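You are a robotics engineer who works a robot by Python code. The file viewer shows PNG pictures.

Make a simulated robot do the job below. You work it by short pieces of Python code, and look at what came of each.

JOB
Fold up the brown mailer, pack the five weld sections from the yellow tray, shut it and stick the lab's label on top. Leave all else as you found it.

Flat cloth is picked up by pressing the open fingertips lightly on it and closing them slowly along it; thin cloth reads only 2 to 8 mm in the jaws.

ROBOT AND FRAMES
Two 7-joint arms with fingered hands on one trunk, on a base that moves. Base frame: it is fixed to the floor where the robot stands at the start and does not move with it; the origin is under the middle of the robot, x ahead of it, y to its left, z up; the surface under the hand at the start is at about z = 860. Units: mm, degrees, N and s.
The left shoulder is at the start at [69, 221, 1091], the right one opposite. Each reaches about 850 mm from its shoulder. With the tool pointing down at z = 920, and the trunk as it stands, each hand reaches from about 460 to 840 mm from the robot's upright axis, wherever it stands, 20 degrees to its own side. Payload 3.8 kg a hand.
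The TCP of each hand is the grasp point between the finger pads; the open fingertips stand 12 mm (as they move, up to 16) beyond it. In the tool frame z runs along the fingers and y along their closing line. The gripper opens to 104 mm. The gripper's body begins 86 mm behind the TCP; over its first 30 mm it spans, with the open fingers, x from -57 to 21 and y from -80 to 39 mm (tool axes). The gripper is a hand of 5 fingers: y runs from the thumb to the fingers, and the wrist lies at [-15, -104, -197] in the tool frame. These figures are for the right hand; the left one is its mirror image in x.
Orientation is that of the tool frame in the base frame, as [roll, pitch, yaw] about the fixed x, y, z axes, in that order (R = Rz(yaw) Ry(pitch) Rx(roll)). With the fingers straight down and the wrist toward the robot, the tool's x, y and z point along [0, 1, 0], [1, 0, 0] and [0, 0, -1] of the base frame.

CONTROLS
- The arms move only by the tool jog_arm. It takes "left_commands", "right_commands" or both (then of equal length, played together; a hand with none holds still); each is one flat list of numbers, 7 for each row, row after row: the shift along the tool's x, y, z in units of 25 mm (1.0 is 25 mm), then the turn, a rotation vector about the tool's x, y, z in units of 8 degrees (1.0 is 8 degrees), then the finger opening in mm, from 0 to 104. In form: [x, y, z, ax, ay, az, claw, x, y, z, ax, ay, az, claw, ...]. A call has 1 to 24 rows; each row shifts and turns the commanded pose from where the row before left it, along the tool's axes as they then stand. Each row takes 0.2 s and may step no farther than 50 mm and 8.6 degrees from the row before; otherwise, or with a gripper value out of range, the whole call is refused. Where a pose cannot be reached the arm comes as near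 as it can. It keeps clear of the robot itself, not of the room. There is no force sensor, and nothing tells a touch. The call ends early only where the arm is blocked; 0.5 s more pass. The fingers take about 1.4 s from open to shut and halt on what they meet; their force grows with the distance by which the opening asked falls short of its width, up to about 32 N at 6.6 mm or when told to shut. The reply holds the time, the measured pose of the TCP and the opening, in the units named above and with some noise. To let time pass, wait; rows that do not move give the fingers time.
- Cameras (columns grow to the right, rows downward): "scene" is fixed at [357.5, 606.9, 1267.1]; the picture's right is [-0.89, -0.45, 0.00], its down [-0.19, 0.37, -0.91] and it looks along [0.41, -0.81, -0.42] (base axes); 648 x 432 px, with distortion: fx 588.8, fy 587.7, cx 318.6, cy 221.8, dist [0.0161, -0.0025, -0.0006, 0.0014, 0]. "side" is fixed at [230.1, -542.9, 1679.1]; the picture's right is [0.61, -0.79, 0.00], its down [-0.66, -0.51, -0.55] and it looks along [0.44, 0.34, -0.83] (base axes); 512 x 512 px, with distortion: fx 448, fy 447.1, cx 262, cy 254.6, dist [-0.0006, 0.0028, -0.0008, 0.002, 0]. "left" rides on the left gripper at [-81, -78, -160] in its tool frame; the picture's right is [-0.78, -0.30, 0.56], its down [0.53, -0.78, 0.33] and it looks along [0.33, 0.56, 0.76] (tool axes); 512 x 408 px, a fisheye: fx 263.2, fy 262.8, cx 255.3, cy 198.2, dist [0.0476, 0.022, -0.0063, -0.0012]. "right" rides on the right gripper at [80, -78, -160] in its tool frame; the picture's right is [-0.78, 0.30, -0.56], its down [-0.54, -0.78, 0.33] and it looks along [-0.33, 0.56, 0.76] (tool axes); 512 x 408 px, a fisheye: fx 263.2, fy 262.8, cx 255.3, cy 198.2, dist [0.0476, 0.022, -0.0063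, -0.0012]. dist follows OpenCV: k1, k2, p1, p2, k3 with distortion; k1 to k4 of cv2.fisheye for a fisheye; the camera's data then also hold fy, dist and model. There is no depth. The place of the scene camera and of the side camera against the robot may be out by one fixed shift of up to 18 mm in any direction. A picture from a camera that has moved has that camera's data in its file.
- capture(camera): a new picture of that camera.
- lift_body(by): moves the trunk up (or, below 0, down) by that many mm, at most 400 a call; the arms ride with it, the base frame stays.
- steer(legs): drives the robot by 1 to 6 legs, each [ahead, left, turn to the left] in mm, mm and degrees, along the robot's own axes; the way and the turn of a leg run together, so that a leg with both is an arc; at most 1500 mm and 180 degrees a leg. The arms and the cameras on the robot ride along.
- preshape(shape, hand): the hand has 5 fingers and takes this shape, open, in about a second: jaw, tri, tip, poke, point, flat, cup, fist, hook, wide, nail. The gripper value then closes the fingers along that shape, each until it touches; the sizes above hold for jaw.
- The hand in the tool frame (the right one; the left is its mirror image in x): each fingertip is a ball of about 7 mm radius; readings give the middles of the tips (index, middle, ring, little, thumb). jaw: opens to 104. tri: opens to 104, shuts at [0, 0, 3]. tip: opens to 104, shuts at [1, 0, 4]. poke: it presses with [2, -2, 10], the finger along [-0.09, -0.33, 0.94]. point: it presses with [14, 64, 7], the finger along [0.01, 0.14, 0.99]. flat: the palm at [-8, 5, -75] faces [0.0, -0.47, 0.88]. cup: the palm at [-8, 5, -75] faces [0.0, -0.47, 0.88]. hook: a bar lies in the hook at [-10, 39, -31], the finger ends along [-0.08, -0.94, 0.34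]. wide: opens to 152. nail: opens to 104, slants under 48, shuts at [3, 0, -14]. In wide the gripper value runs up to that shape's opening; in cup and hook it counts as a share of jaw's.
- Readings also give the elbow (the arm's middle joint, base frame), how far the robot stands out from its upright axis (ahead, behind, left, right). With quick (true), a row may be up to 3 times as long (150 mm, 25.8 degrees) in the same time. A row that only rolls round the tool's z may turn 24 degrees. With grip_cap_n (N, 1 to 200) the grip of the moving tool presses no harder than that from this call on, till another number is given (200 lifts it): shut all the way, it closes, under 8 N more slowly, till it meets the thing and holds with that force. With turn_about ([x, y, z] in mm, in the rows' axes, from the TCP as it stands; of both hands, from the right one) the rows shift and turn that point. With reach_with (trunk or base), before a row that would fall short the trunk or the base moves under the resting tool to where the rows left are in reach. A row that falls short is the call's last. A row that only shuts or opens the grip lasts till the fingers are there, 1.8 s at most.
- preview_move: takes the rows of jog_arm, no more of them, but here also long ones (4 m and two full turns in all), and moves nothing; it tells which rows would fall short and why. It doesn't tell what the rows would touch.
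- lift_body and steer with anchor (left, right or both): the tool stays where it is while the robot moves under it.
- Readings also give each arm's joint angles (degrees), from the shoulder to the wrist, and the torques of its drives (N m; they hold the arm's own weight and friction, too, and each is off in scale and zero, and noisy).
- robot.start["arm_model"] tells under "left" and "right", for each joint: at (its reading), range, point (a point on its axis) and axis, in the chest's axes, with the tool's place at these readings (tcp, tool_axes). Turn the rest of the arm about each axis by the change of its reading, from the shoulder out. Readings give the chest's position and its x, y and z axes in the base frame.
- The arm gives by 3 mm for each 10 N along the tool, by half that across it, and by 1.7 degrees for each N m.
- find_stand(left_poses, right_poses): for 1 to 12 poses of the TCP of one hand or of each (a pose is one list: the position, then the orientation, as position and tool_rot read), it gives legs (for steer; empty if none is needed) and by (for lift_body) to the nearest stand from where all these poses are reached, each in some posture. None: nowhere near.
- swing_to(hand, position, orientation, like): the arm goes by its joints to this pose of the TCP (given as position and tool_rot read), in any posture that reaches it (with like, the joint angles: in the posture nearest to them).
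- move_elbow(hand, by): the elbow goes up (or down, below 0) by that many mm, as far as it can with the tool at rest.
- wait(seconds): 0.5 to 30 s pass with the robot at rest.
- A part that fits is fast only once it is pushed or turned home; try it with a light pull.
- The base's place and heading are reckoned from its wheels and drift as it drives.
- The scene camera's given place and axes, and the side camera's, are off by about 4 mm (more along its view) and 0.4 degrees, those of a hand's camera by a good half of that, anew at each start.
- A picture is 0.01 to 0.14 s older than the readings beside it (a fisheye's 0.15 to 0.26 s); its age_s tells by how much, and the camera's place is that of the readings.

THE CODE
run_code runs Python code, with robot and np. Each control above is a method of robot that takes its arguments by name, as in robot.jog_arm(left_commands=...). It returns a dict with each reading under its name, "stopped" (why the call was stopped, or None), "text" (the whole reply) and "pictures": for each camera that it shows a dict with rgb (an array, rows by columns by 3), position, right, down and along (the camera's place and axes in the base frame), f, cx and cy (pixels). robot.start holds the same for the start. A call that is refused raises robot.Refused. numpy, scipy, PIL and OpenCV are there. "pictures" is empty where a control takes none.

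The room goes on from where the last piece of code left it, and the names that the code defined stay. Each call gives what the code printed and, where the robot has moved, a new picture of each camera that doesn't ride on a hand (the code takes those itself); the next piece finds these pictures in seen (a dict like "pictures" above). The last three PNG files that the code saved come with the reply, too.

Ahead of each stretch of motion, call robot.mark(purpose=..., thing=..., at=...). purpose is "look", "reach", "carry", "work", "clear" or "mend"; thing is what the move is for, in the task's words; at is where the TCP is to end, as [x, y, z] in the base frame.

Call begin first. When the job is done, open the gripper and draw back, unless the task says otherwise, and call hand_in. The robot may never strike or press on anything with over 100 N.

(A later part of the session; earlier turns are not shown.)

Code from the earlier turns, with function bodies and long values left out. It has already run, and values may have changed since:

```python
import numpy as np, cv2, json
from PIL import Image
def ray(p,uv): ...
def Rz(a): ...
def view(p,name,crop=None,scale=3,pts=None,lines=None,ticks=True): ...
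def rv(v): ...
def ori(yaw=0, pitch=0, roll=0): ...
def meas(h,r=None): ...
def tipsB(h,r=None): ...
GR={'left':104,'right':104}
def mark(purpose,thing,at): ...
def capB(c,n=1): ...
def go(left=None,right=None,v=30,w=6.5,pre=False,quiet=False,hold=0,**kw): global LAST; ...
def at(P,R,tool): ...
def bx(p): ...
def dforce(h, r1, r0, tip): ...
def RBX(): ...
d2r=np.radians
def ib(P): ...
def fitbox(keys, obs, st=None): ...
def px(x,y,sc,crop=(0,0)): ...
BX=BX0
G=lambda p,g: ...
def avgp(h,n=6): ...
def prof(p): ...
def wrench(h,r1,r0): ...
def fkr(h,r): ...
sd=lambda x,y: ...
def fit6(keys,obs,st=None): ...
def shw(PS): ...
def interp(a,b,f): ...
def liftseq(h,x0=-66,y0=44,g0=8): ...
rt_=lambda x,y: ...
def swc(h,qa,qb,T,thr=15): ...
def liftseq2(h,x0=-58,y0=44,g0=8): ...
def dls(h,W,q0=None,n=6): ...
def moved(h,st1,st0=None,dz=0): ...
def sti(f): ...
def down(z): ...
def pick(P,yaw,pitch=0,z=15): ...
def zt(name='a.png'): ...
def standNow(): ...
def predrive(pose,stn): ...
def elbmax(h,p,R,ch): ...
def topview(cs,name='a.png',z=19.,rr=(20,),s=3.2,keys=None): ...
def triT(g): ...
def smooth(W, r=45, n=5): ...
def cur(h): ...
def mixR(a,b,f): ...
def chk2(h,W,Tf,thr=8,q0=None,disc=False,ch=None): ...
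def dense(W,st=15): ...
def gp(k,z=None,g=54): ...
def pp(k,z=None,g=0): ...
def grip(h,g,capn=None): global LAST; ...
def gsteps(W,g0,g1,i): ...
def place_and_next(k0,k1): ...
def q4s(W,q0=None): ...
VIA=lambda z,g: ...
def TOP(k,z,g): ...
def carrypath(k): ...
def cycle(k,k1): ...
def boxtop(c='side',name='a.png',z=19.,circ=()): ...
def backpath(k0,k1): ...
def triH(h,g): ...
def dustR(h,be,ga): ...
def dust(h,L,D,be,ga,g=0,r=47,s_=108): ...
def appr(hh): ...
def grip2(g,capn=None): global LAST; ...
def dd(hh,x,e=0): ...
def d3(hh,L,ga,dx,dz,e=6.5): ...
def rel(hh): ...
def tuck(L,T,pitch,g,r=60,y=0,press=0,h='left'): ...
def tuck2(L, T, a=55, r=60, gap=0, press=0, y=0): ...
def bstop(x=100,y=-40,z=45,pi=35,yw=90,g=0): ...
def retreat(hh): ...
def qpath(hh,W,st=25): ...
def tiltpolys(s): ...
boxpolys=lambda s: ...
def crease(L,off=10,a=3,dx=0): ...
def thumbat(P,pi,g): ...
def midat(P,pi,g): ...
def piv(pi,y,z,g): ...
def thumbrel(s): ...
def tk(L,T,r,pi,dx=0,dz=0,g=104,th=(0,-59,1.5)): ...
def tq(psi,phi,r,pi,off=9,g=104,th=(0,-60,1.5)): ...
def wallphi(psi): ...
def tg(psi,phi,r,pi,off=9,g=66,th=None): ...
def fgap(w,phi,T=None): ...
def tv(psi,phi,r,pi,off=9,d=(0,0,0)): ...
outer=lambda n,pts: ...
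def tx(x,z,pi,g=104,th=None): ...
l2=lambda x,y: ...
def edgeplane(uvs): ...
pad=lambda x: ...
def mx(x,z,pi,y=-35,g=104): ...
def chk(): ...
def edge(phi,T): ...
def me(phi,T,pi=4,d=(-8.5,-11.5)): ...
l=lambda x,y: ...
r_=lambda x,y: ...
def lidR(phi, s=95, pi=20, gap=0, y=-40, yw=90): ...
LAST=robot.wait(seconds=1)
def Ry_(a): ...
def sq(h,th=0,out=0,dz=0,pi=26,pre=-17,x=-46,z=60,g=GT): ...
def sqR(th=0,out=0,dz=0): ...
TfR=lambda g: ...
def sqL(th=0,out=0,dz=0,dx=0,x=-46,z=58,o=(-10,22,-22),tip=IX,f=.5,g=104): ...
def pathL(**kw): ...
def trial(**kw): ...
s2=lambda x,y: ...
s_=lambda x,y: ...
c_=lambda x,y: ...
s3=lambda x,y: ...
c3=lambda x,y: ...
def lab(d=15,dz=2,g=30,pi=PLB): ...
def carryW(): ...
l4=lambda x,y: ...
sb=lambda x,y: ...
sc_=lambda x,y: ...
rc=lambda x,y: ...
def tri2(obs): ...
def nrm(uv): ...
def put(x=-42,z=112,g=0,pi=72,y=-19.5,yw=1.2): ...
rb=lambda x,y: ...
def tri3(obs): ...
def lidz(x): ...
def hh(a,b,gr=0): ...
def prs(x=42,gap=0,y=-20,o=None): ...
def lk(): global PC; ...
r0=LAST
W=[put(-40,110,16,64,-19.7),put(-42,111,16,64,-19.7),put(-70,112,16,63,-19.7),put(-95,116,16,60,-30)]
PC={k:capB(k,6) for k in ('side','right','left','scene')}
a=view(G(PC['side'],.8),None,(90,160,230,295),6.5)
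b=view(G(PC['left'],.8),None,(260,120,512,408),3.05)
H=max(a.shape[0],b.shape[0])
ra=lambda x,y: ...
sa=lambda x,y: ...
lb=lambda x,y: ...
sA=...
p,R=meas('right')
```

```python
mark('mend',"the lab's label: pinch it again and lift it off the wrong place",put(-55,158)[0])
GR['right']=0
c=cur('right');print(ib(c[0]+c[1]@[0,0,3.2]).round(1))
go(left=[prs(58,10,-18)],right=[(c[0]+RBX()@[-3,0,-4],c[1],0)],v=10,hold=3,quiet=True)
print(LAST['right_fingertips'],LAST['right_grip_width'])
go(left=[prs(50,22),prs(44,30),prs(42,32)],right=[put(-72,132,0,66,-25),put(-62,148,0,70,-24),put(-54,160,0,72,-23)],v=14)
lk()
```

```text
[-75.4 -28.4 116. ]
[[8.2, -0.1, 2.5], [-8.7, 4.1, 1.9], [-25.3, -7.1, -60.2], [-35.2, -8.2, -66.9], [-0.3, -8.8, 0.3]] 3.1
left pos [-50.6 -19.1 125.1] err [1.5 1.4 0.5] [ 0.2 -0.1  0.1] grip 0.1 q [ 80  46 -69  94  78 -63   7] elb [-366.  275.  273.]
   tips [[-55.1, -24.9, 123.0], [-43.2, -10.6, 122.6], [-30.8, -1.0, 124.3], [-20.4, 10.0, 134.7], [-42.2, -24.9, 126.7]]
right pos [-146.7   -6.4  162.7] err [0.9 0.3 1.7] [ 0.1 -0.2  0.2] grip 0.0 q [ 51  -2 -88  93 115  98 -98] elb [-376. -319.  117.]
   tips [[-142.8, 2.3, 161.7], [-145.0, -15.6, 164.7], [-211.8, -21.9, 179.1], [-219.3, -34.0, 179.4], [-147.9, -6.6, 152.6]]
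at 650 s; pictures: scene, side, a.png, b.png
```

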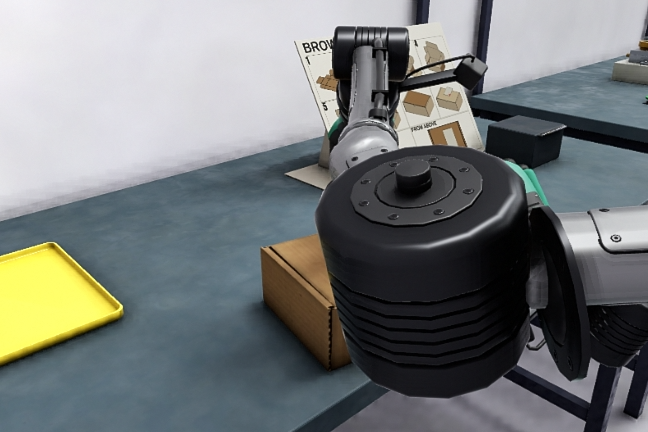

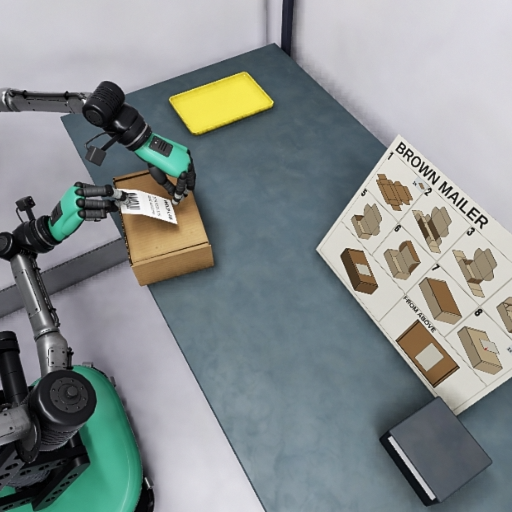

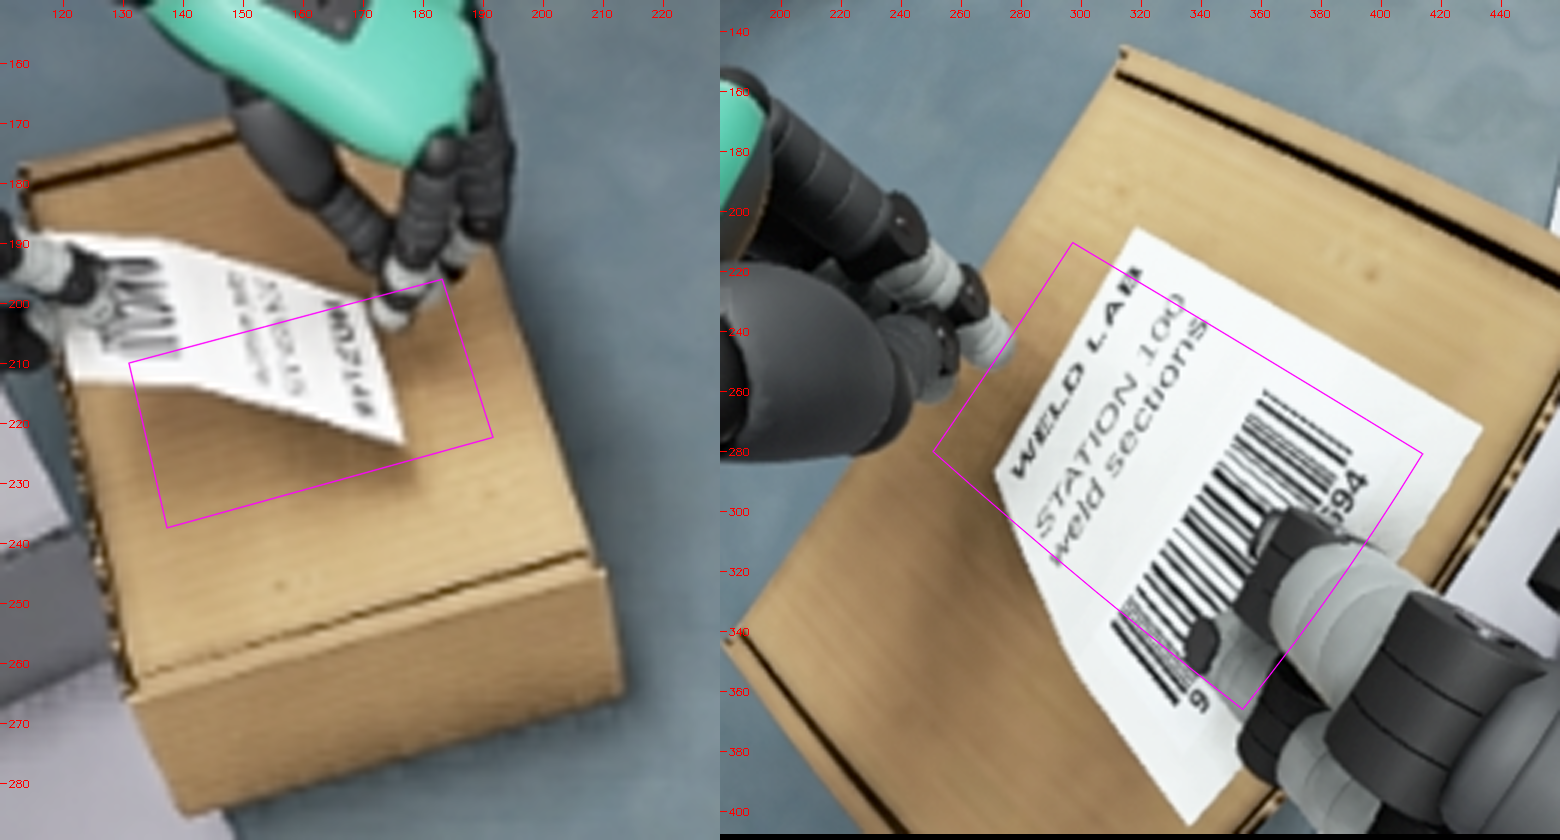

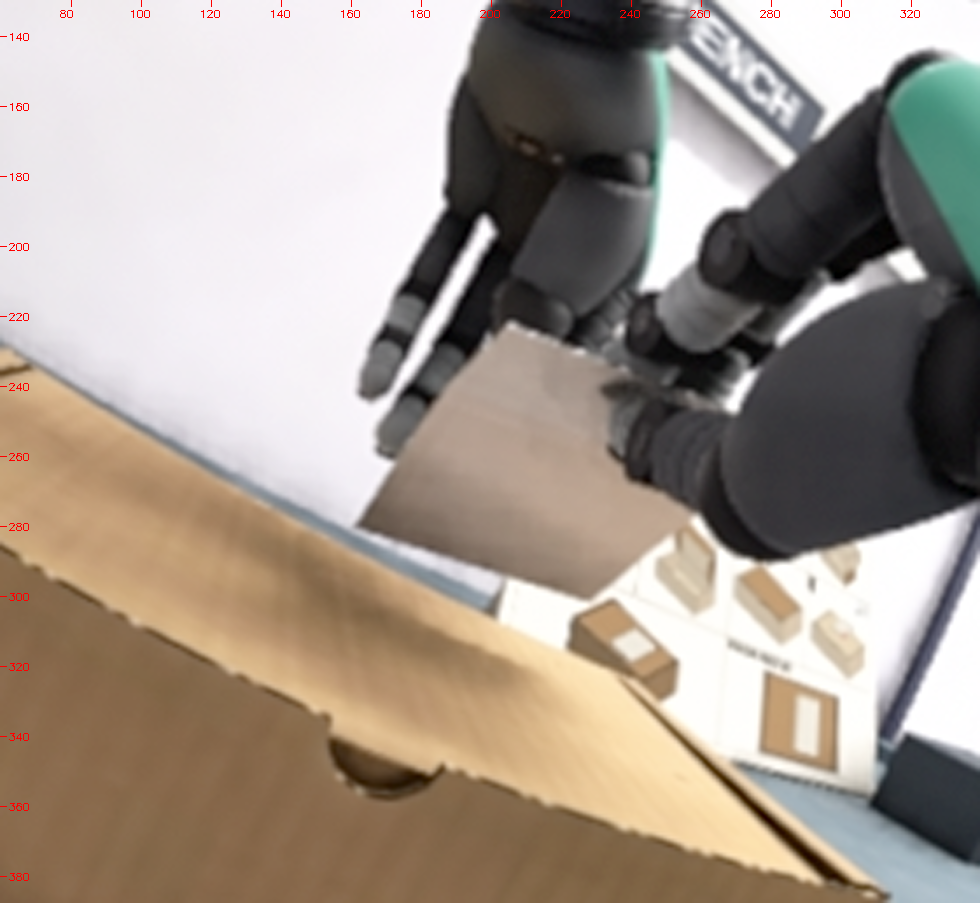

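```python
sa=lambda x,y:px(x,y,6,(110,150));lb=lambda x,y:px(x-720,y,3,(180,130));rb=lambda x,y:px(x,y,3.5,(60,130))
p,R=meas('right');LT={}
for n,obs in dict(FL=[('right',rb(356,526)),('left',lb(992,473))],FR=[('right',rb(590,600)),('side',sa(405,445)),('left',lb(1137,226))],NL=[('right',rb(508,321)),('left',lb(1188,826)),('side',sa(42,232))],NR=[('side',sa(71,381)),('left',lb(1482,428))]).items():
    X,r=tri3(obs);LT[n]=(X-p)@R;print(n,ib(X).round(1),r,LT[n].round(1))
print(LAST['right_fingertips'],ib(p+R@[0,0,3.2]).round(1))
sA=fitbox(['x','y','yaw'],[('side',sa(18,170),'Ol',1),('side',sa(606,571),'Or',2),('side',sa(624,693),'Or',3),('side',sa(130,702),'Or',1),('side',sa(187,815),'Or',0),('left',lb(1122,46),'Or',2),('left',lb(723,643),'Ol',2)],dict(BX,zs=1.5))
```

```text
FL [29.5  6.2 96.3] [-0.3 -0.3  0.3 -0.2] [ 26.6 -36.9 102.5]
FR [ 28.8 -68.7 107. ] [ 0.2  0.6  0.5 -1.7  0.2 -0. ] [-48.3 -27.4  96.9]
NL [-64.1  15.5 157.2] [ 0.5  0.9 -0.   0.6  1.4 -1.8] [38.3 -7.4 -4.9]
NR [-64.2 -59.6 163.8] [ 1.7 -0.6  0.4  0.2] [-36.8  -1.6  -8.8]
[[9.2, -0.2, 2.8], [-8.8, 2.8, 2.2], [-24.6, -3.4, -64.3], [-37.6, -4.8, -69.9], [-0.4, -10.0, 1.9]] [-53.1 -22.5 161.7]
{'x': -86.1, 'y': 6.6, 'yaw': -9.7} res [ 1.1 -0.3  0.3 -0.6  0.7 -0.6  1.1 -1.   0.4 -0.4  1.2  1.   1.9 -0.2]
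at 650 s; pictures: none, as the robot has not moved
```

```python
BX.update(x=-86.6,y=6.6,yaw=-9.7)
NC=(LT['NL']+LT['NR'])/2;Rb=Rz(.8)@rv([d2r(6.5),0,0])@ori(1.2,72)
def put2(x,z,pi=72,g=0,y=-20.7): R=RBX()@Ry_(72-pi)@Rb;return at(bx((x,y,z)),R,NC),R,g
w=put2(-36.5,150);print([ib(w[0]+w[1]@LT[k]).round(1).tolist() for k in LT])
TL=np.array(LAST['left_fingertips']);print(TL.tolist())
WR=[put2(-45,158),put2(-37,150),put2(-36.5,141),put2(-41,132,69),put2(-46,124,65),put2(-49.5,118,62)]
print([hh(cur('left'),b_) for b_ in WR], hh(prs(15,-3),put2(-45.5,113,62)))
mark('mend',"the lab's label: lay it on the lid again",WR[-1][0])
go(right=WR,v=11)
lk()
```

```text
[[56.5, 15.6, 89.0], [56.7, -60.1, 91.2], [-36.8, 17.0, 150.9], [-36.2, -58.4, 149.1]]
[[-7.2, 0.3, 2.5], [11.4, 0.4, 1.9], [26.6, 3.8, -0.5], [41.1, 4.8, -11.6], [0.8, 10.2, -1.7]]
[(35, 'thumb1', 'index3'), (29, 'thumb1', 'index3'), (31, 'thumb1', 'index3'), (36, 'thumb1', 'index2'), (41, 'thumb1', 'index2'), (46, 'thumb1', 'index2')] (10, 'thumb1', 'index2')
right pos [-131.    -9.   120.6] err [-0.1 -1.4  1.9] [-0.1 -0.2 -0.1] grip 0.0 q [ 47  -2 -84  90 121  96 -90] elb [-390. -314.  103.]
   tips [[-127.2, -0.2, 120.2], [-129.1, -18.3, 121.0], [-193.0, -27.2, 144.4], [-200.6, -39.2, 144.3], [-133.8, -7.8, 110.9]]
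at 653 s; pictures: scene, side, a.png, b.png
```

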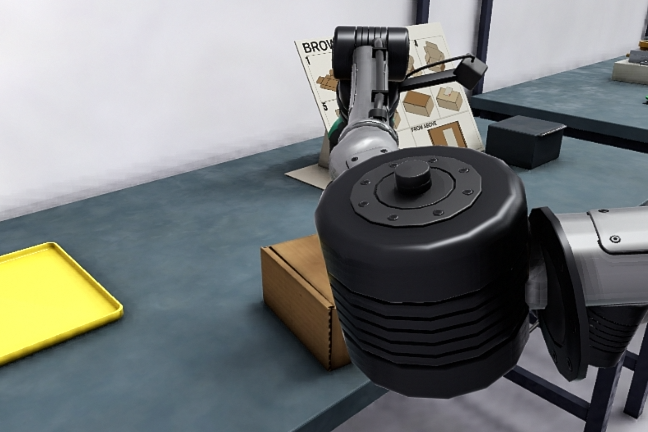

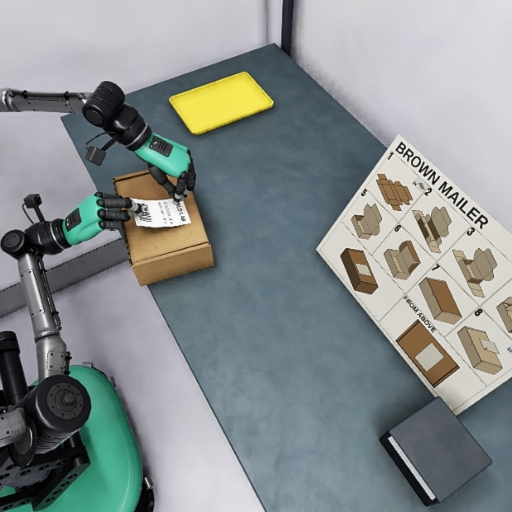

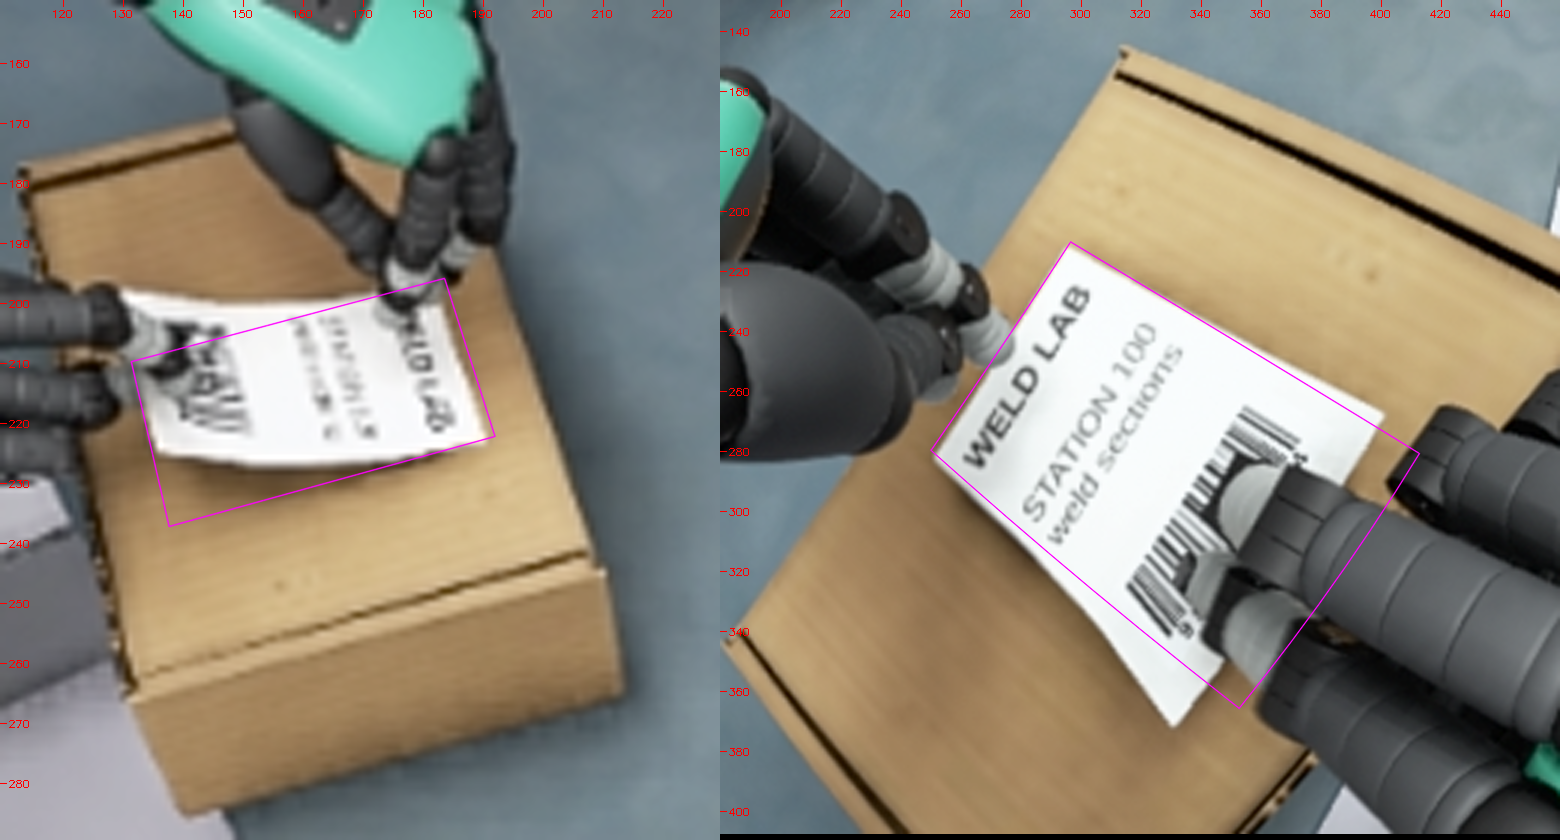

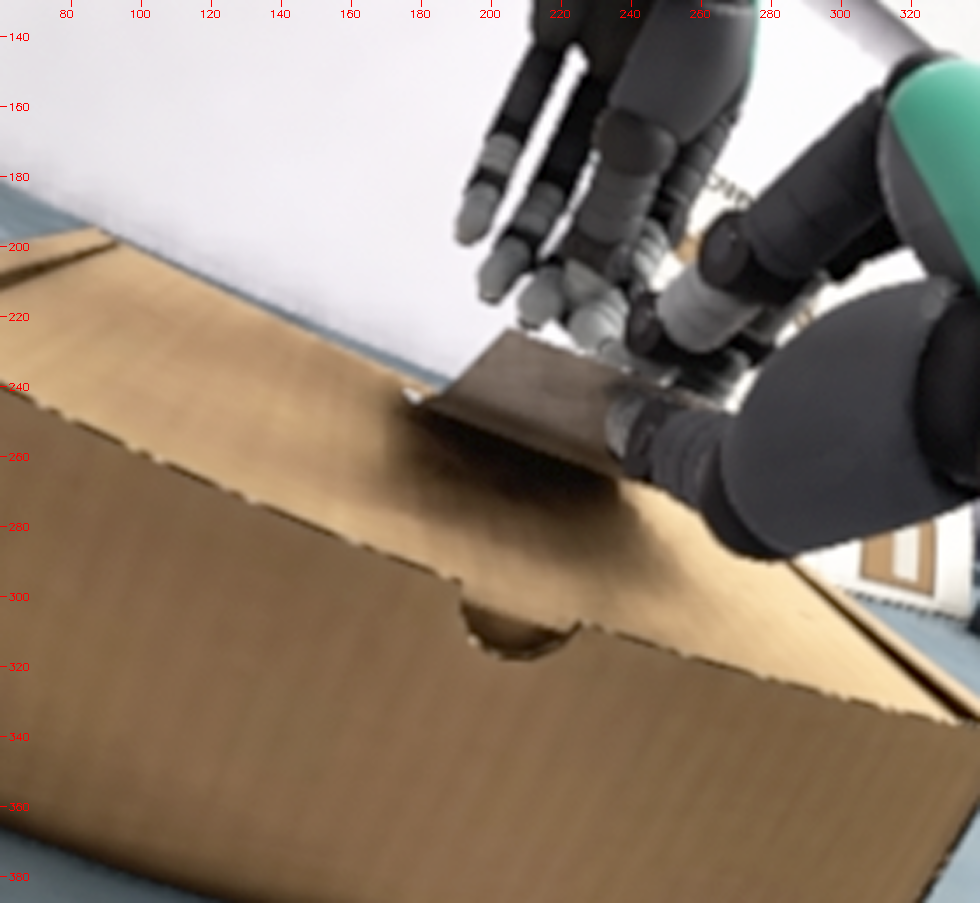

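```python
OP=(-30,-8,-3);r0=LAST
print(hh(prs(17,-4),put2(-46.5,114,62)),[ib(prs(17)[0]+prs(17)[1]@t).round(1).tolist() for t in TL])
mark('work',"the lab's label: press it onto the lid",prs(17,-6)[0])
go(left=[prs(42,12),prs(42,3),prs(42,-6)],right=[put2(-49.5,117,62),put2(-49,116,62),put2(-49,116,62)],v=10,hold=3,quiet=True)
print(dforce('left',LAST,r0,[2,2,4]),LAST['left_fingertips'],ib(tipsB('left')[:2]).round(1).tolist())
go(left=[prs(41,8),prs(22,12),prs(17,4),prs(17,-7.5)],right=[put2(-49,116,62),put2(-48,115,62),put2(-47,114,62),put2(-46.5,113.5,62)],v=10,hold=3,quiet=True)
print(dforce('left',LAST,r0,[2,2,4]),LAST['left_fingertips'],ib(tipsB('left')[:2]).round(1).tolist())
lk()
```

```text
(19, 'thumb1', 'index2') [[12.3, -28.0, 88.2], [21.7, -12.0, 87.8], [32.6, -0.6, 89.0], [42.3, 11.2, 99.0], [25.3, -26.2, 90.6]]
[  0.3   0.2 -10.4] [[-6.7, -0.5, 2.9], [11.2, -1.0, 2.4], [26.6, 3.8, -0.5], [41.1, 4.8, -11.6], [1.0, 7.2, -0.6]] [[37.2, -24.2, 88.4], [45.7, -8.5, 88.0]]
[ -5.1   1.6 -10.1] [[-5.3, -1.3, 1.2], [12.2, 0.2, 1.9], [26.6, 3.8, -0.5], [41.1, 4.8, -11.6], [1.1, 9.1, -2.6]] [[16.1, -22.9, 89.2], [26.0, -8.5, 87.3]]
at 657 s; pictures: scene, side, a.png, b.png
```

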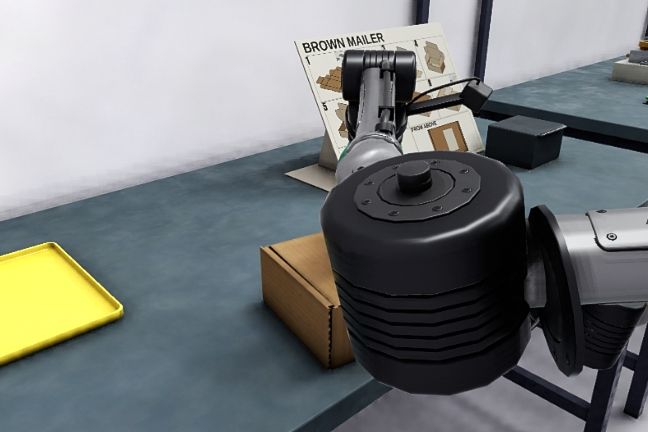

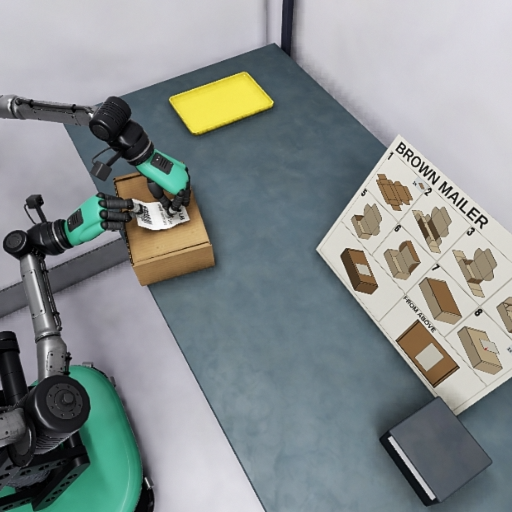

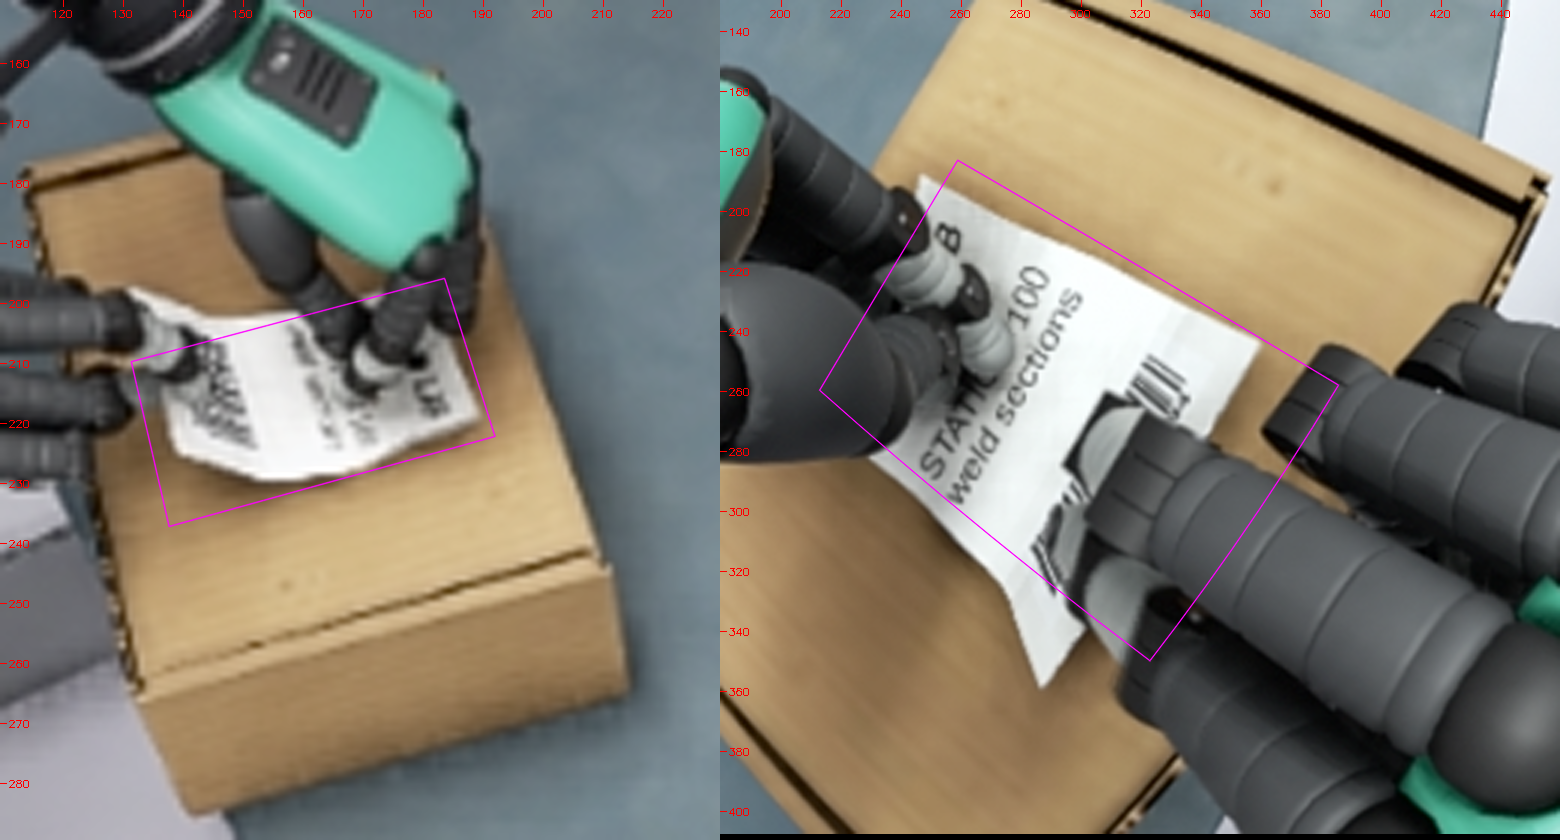

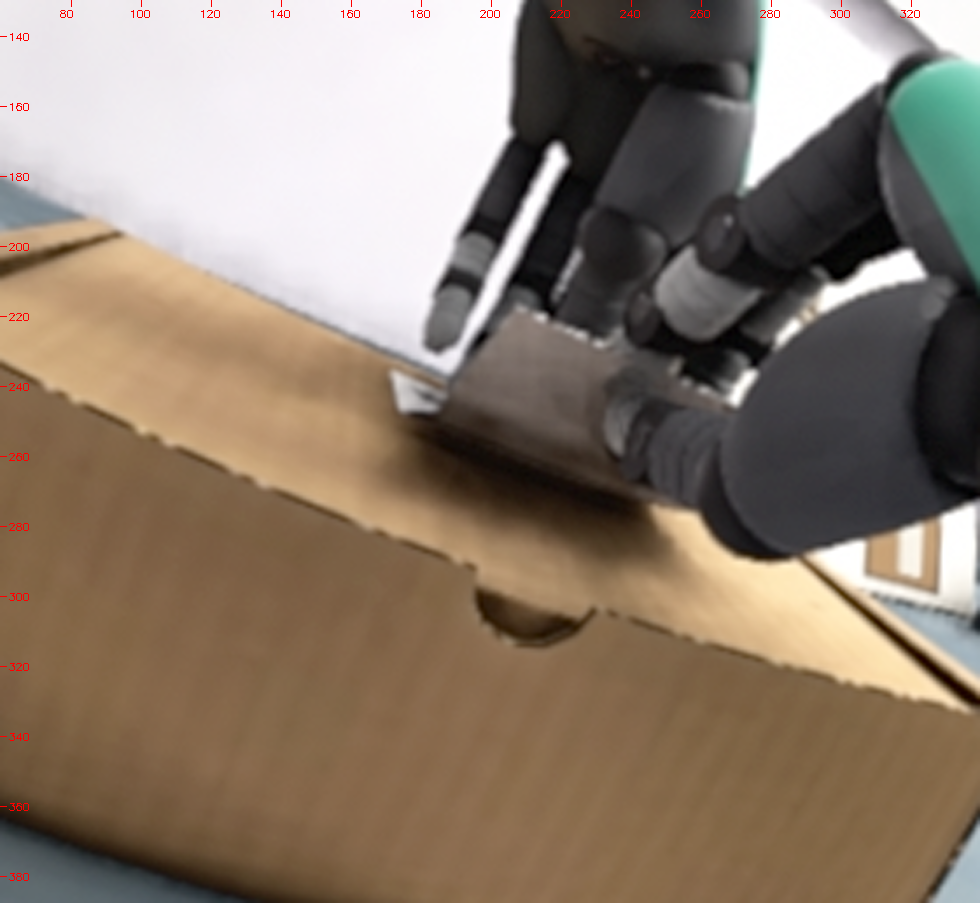

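```python
mark('clear',"the lab's label: let go of its near end",put2(-100,125,60)[0])
grip('right',16);r1=LAST
print(ib(tipsB('right')[[0,1,4]]).round(1).tolist())
lk()
```

```text
grip 24.1 None [[9.1, 14.4, 4.3], [-9.3, 15.3, 4.1], [-25.0, -7.3, -56.5], [-35.3, -6.6, -63.0], [-0.9, -23.9, 1.5]]
[[-28.1, -11.5, 128.0], [-27.6, -29.8, 126.7], [-48.2, -17.8, 94.4]]
at 659 s; pictures: scene, side, a.png, b.png
```

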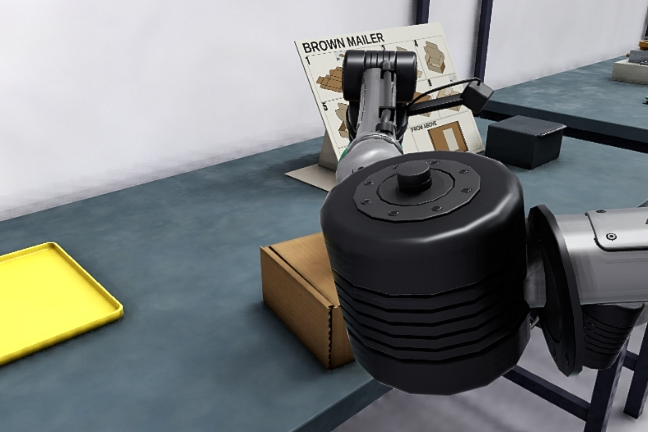

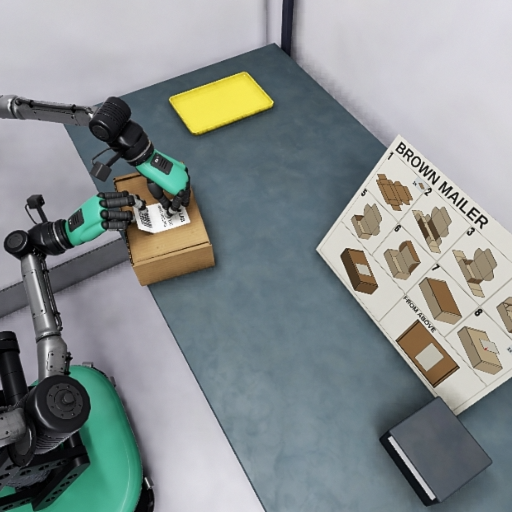

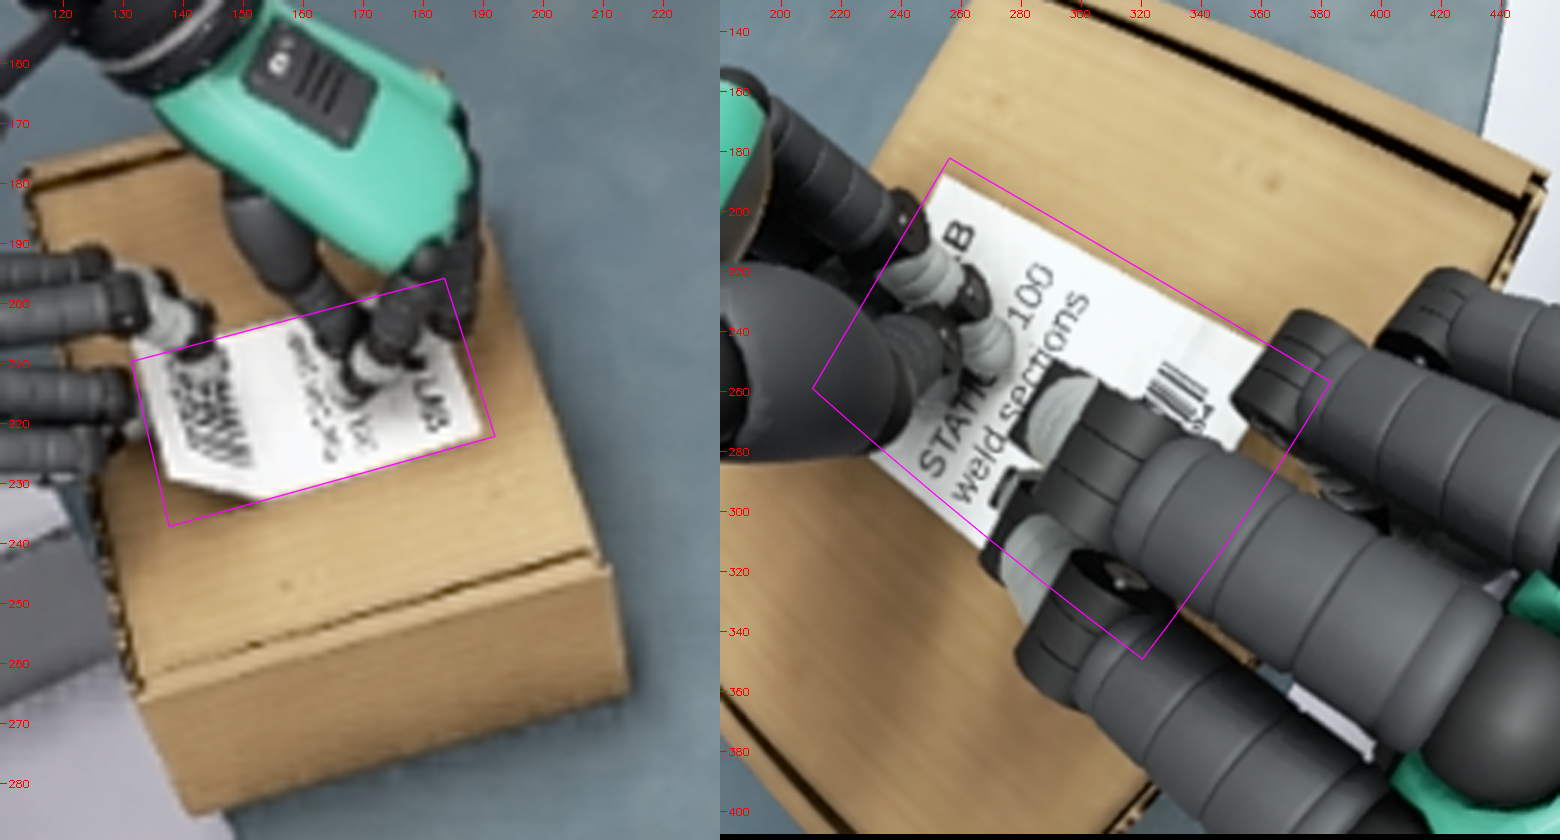

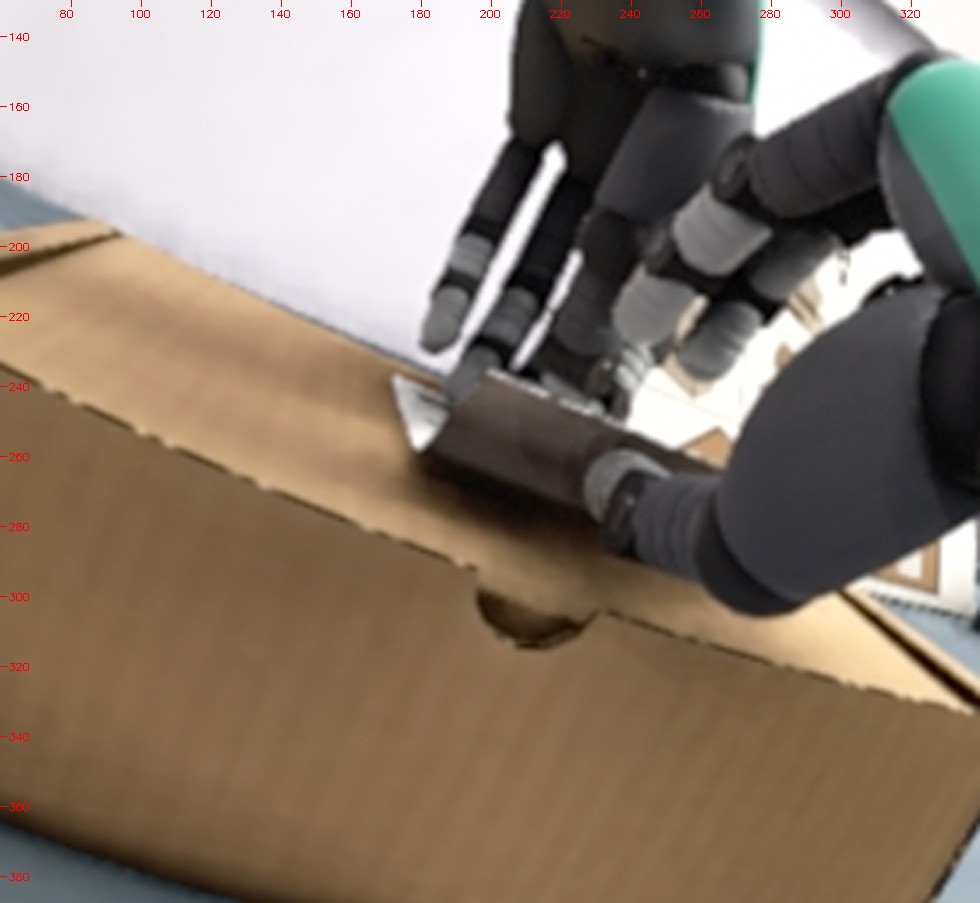

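```python
c=cur('right')
go(right=[(c[0]+RBX()@[-9,0,2.5],c[1],16)],v=6)
print(dforce('right',LAST,r1,[0,-20,2])@RBX(),LAST['right_fingertips'],ib(tipsB('right')[[0,1,4]]).round(1).tolist())
lk()
```

```text
right pos [-134.1   -7.   115.2] err [ 2.8 -0.5 -1.5] [-0.2 -0.3 -0.1] grip 19.1 q [ 46  -2 -84  90 120  96 -90] elb [-392. -314.  104.]
   tips [[-122.5, -0.9, 126.9], [-125.1, -19.1, 125.7], [-190.0, -25.1, 131.5], [-198.5, -36.8, 132.2], [-140.6, -3.6, 93.4]]
[-3.87794141 -0.45996789  2.3       ] [[9.1, 14.4, 4.3], [-9.3, 15.3, 4.1], [-24.5, -7.3, -55.4], [-37.2, -8.4, -62.3], [-0.2, -22.7, 4.0]] [[-34.1, -13.5, 126.9], [-33.6, -31.9, 125.7], [-51.5, -19.2, 93.4]]
at 662 s; pictures: scene, side, a.png, b.png
```

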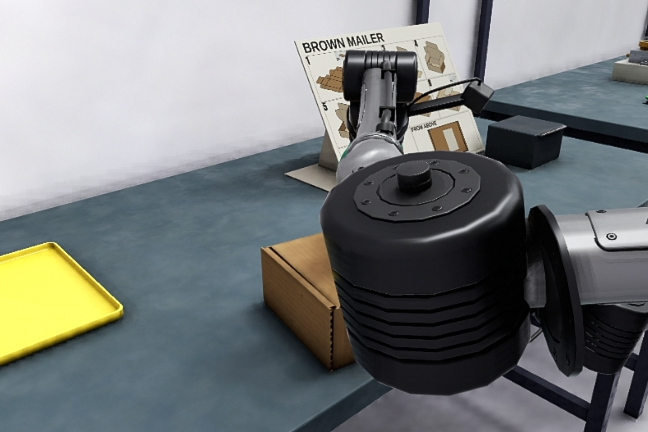

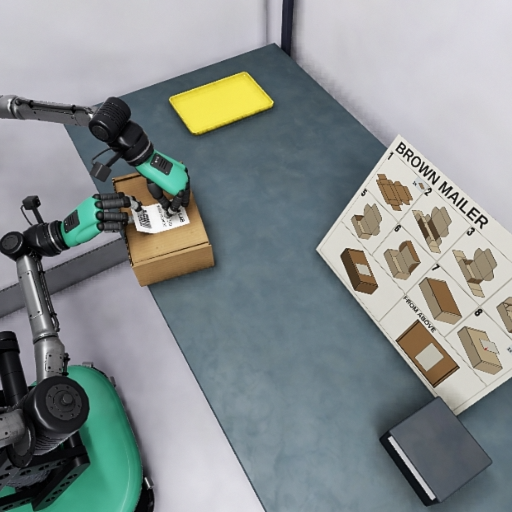

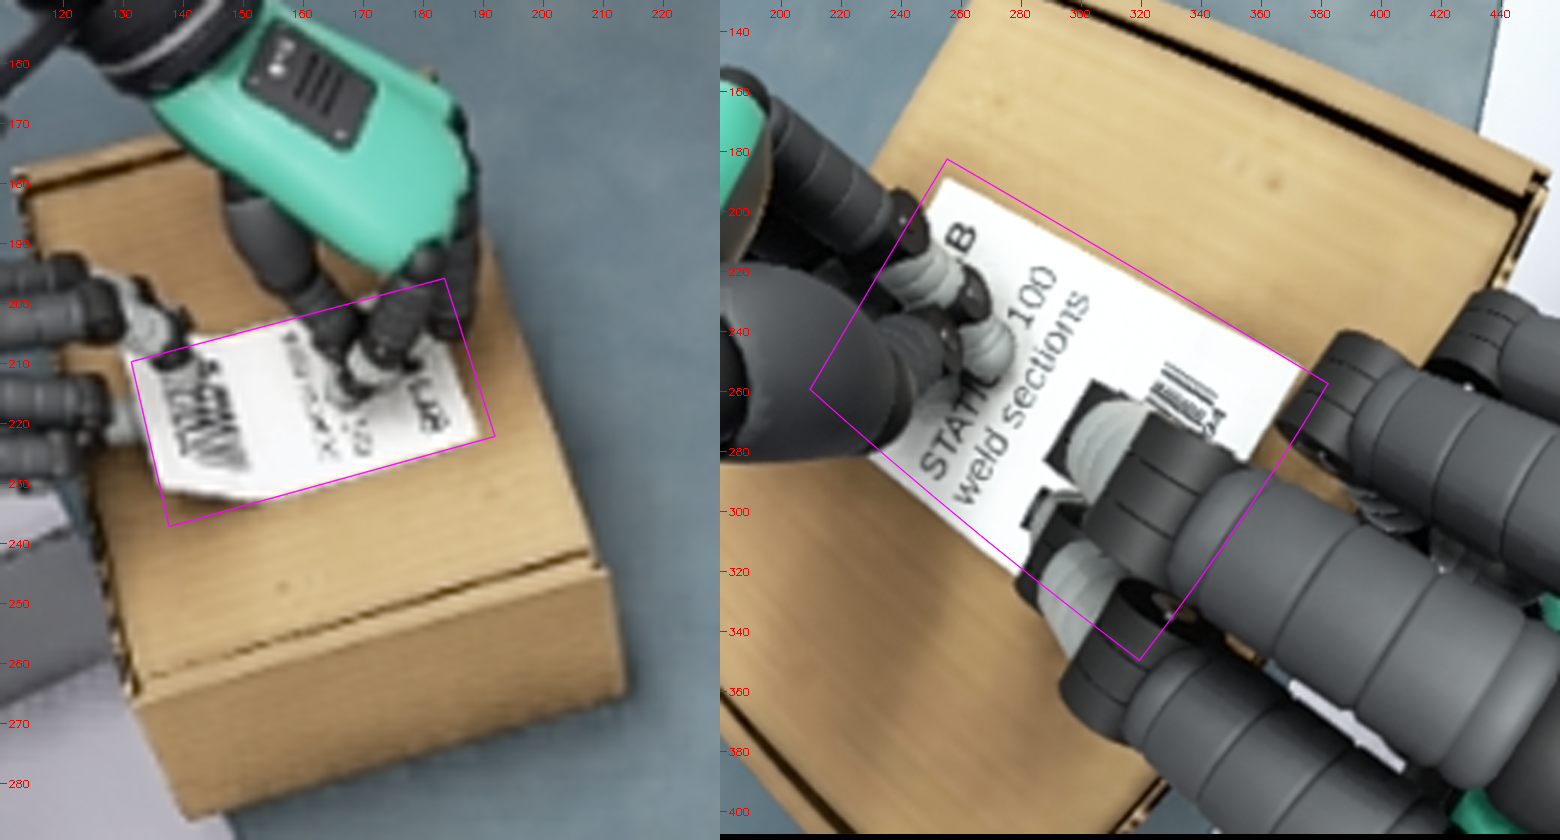

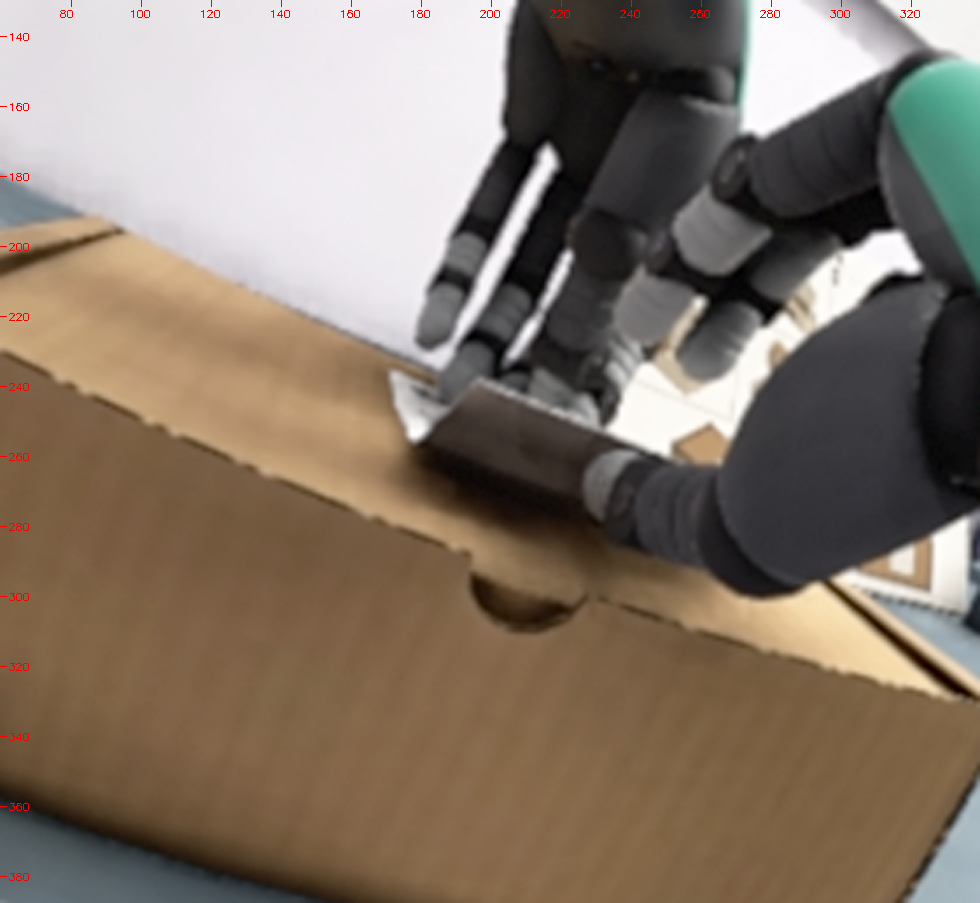

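```python
c=cur('right');tp=np.array([0,-20,3.]);P=c[0]+c[1]@tp
def rp_(dx,dz,dp,ro=0,g=16):
    R=RBX()@rv([d2r(ro),0,0])@Ry_(dp)@RBX().T@c[1];return at(P+RBX()@[dx,0,dz],R,tp),R,g
WL=[prs(17,-10),prs(17,-11.5),prs(17,-11.5)];WR=[rp_(0,0,0),rp_(-4,0,3,4),rp_(-9,-1,7,9)]
print([hh(a,b,16) for a,b in zip(WL,WR)])
go(left=WL,right=WR,v=5,w=4,hold=1)
print(dforce('right',LAST,r1,[0,-20,2])@RBX(),dforce('left',LAST,r0,[2,2,4])@RBX(),LAST['right_fingertips'],ib(tipsB('right')[[0,1,4]]).round(1).tolist())
lk()
```

```text
[(23, 'thumb1', 'index3'), (25, 'thumb1', 'index3'), (28, 'thumb1', 'index3')]
left pos [-69.7 -15.5  89.6] err [ 4.8  2.  10.7] [-0.4 -0.7  0.2] grip 0.1 q [ 79  44 -72  93  78 -67   8] elb [-361.  272.  266.]
   tips [[-76.4, -18.7, 87.9], [-63.9, -6.4, 87.6], [-50.1, 3.4, 87.9], [-38.5, 12.7, 98.4], [-61.9, -20.9, 90.7]]
right pos [-144.5   -6.6  116.7] err [-0.6  1.5  2.5] [-0.  -0.1  0.1] grip 16.8 q [ 45  -2 -82  96 126  98 -86] elb [-396. -319.   96.]
   tips [[-131.9, -2.5, 128.2], [-134.5, -20.2, 124.0], [-198.5, -28.5, 134.8], [-206.9, -40.3, 134.2], [-150.2, -1.3, 102.5]]
[ 0.34373457  0.36310679 -1.3       ] [ -2.35136267   0.10532616 -16.6       ] [[9.1, 14.4, 4.3], [-9.3, 15.3, 4.1], [-24.5, -7.3, -55.4], [-37.2, -8.4, -62.3], [0.3, -15.9, 3.2]] [[-43.1, -16.6, 128.2], [-42.7, -34.5, 124.0], [-61.3, -18.5, 102.5]]
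at 666 s; pictures: scene, side, a.png, b.png
```

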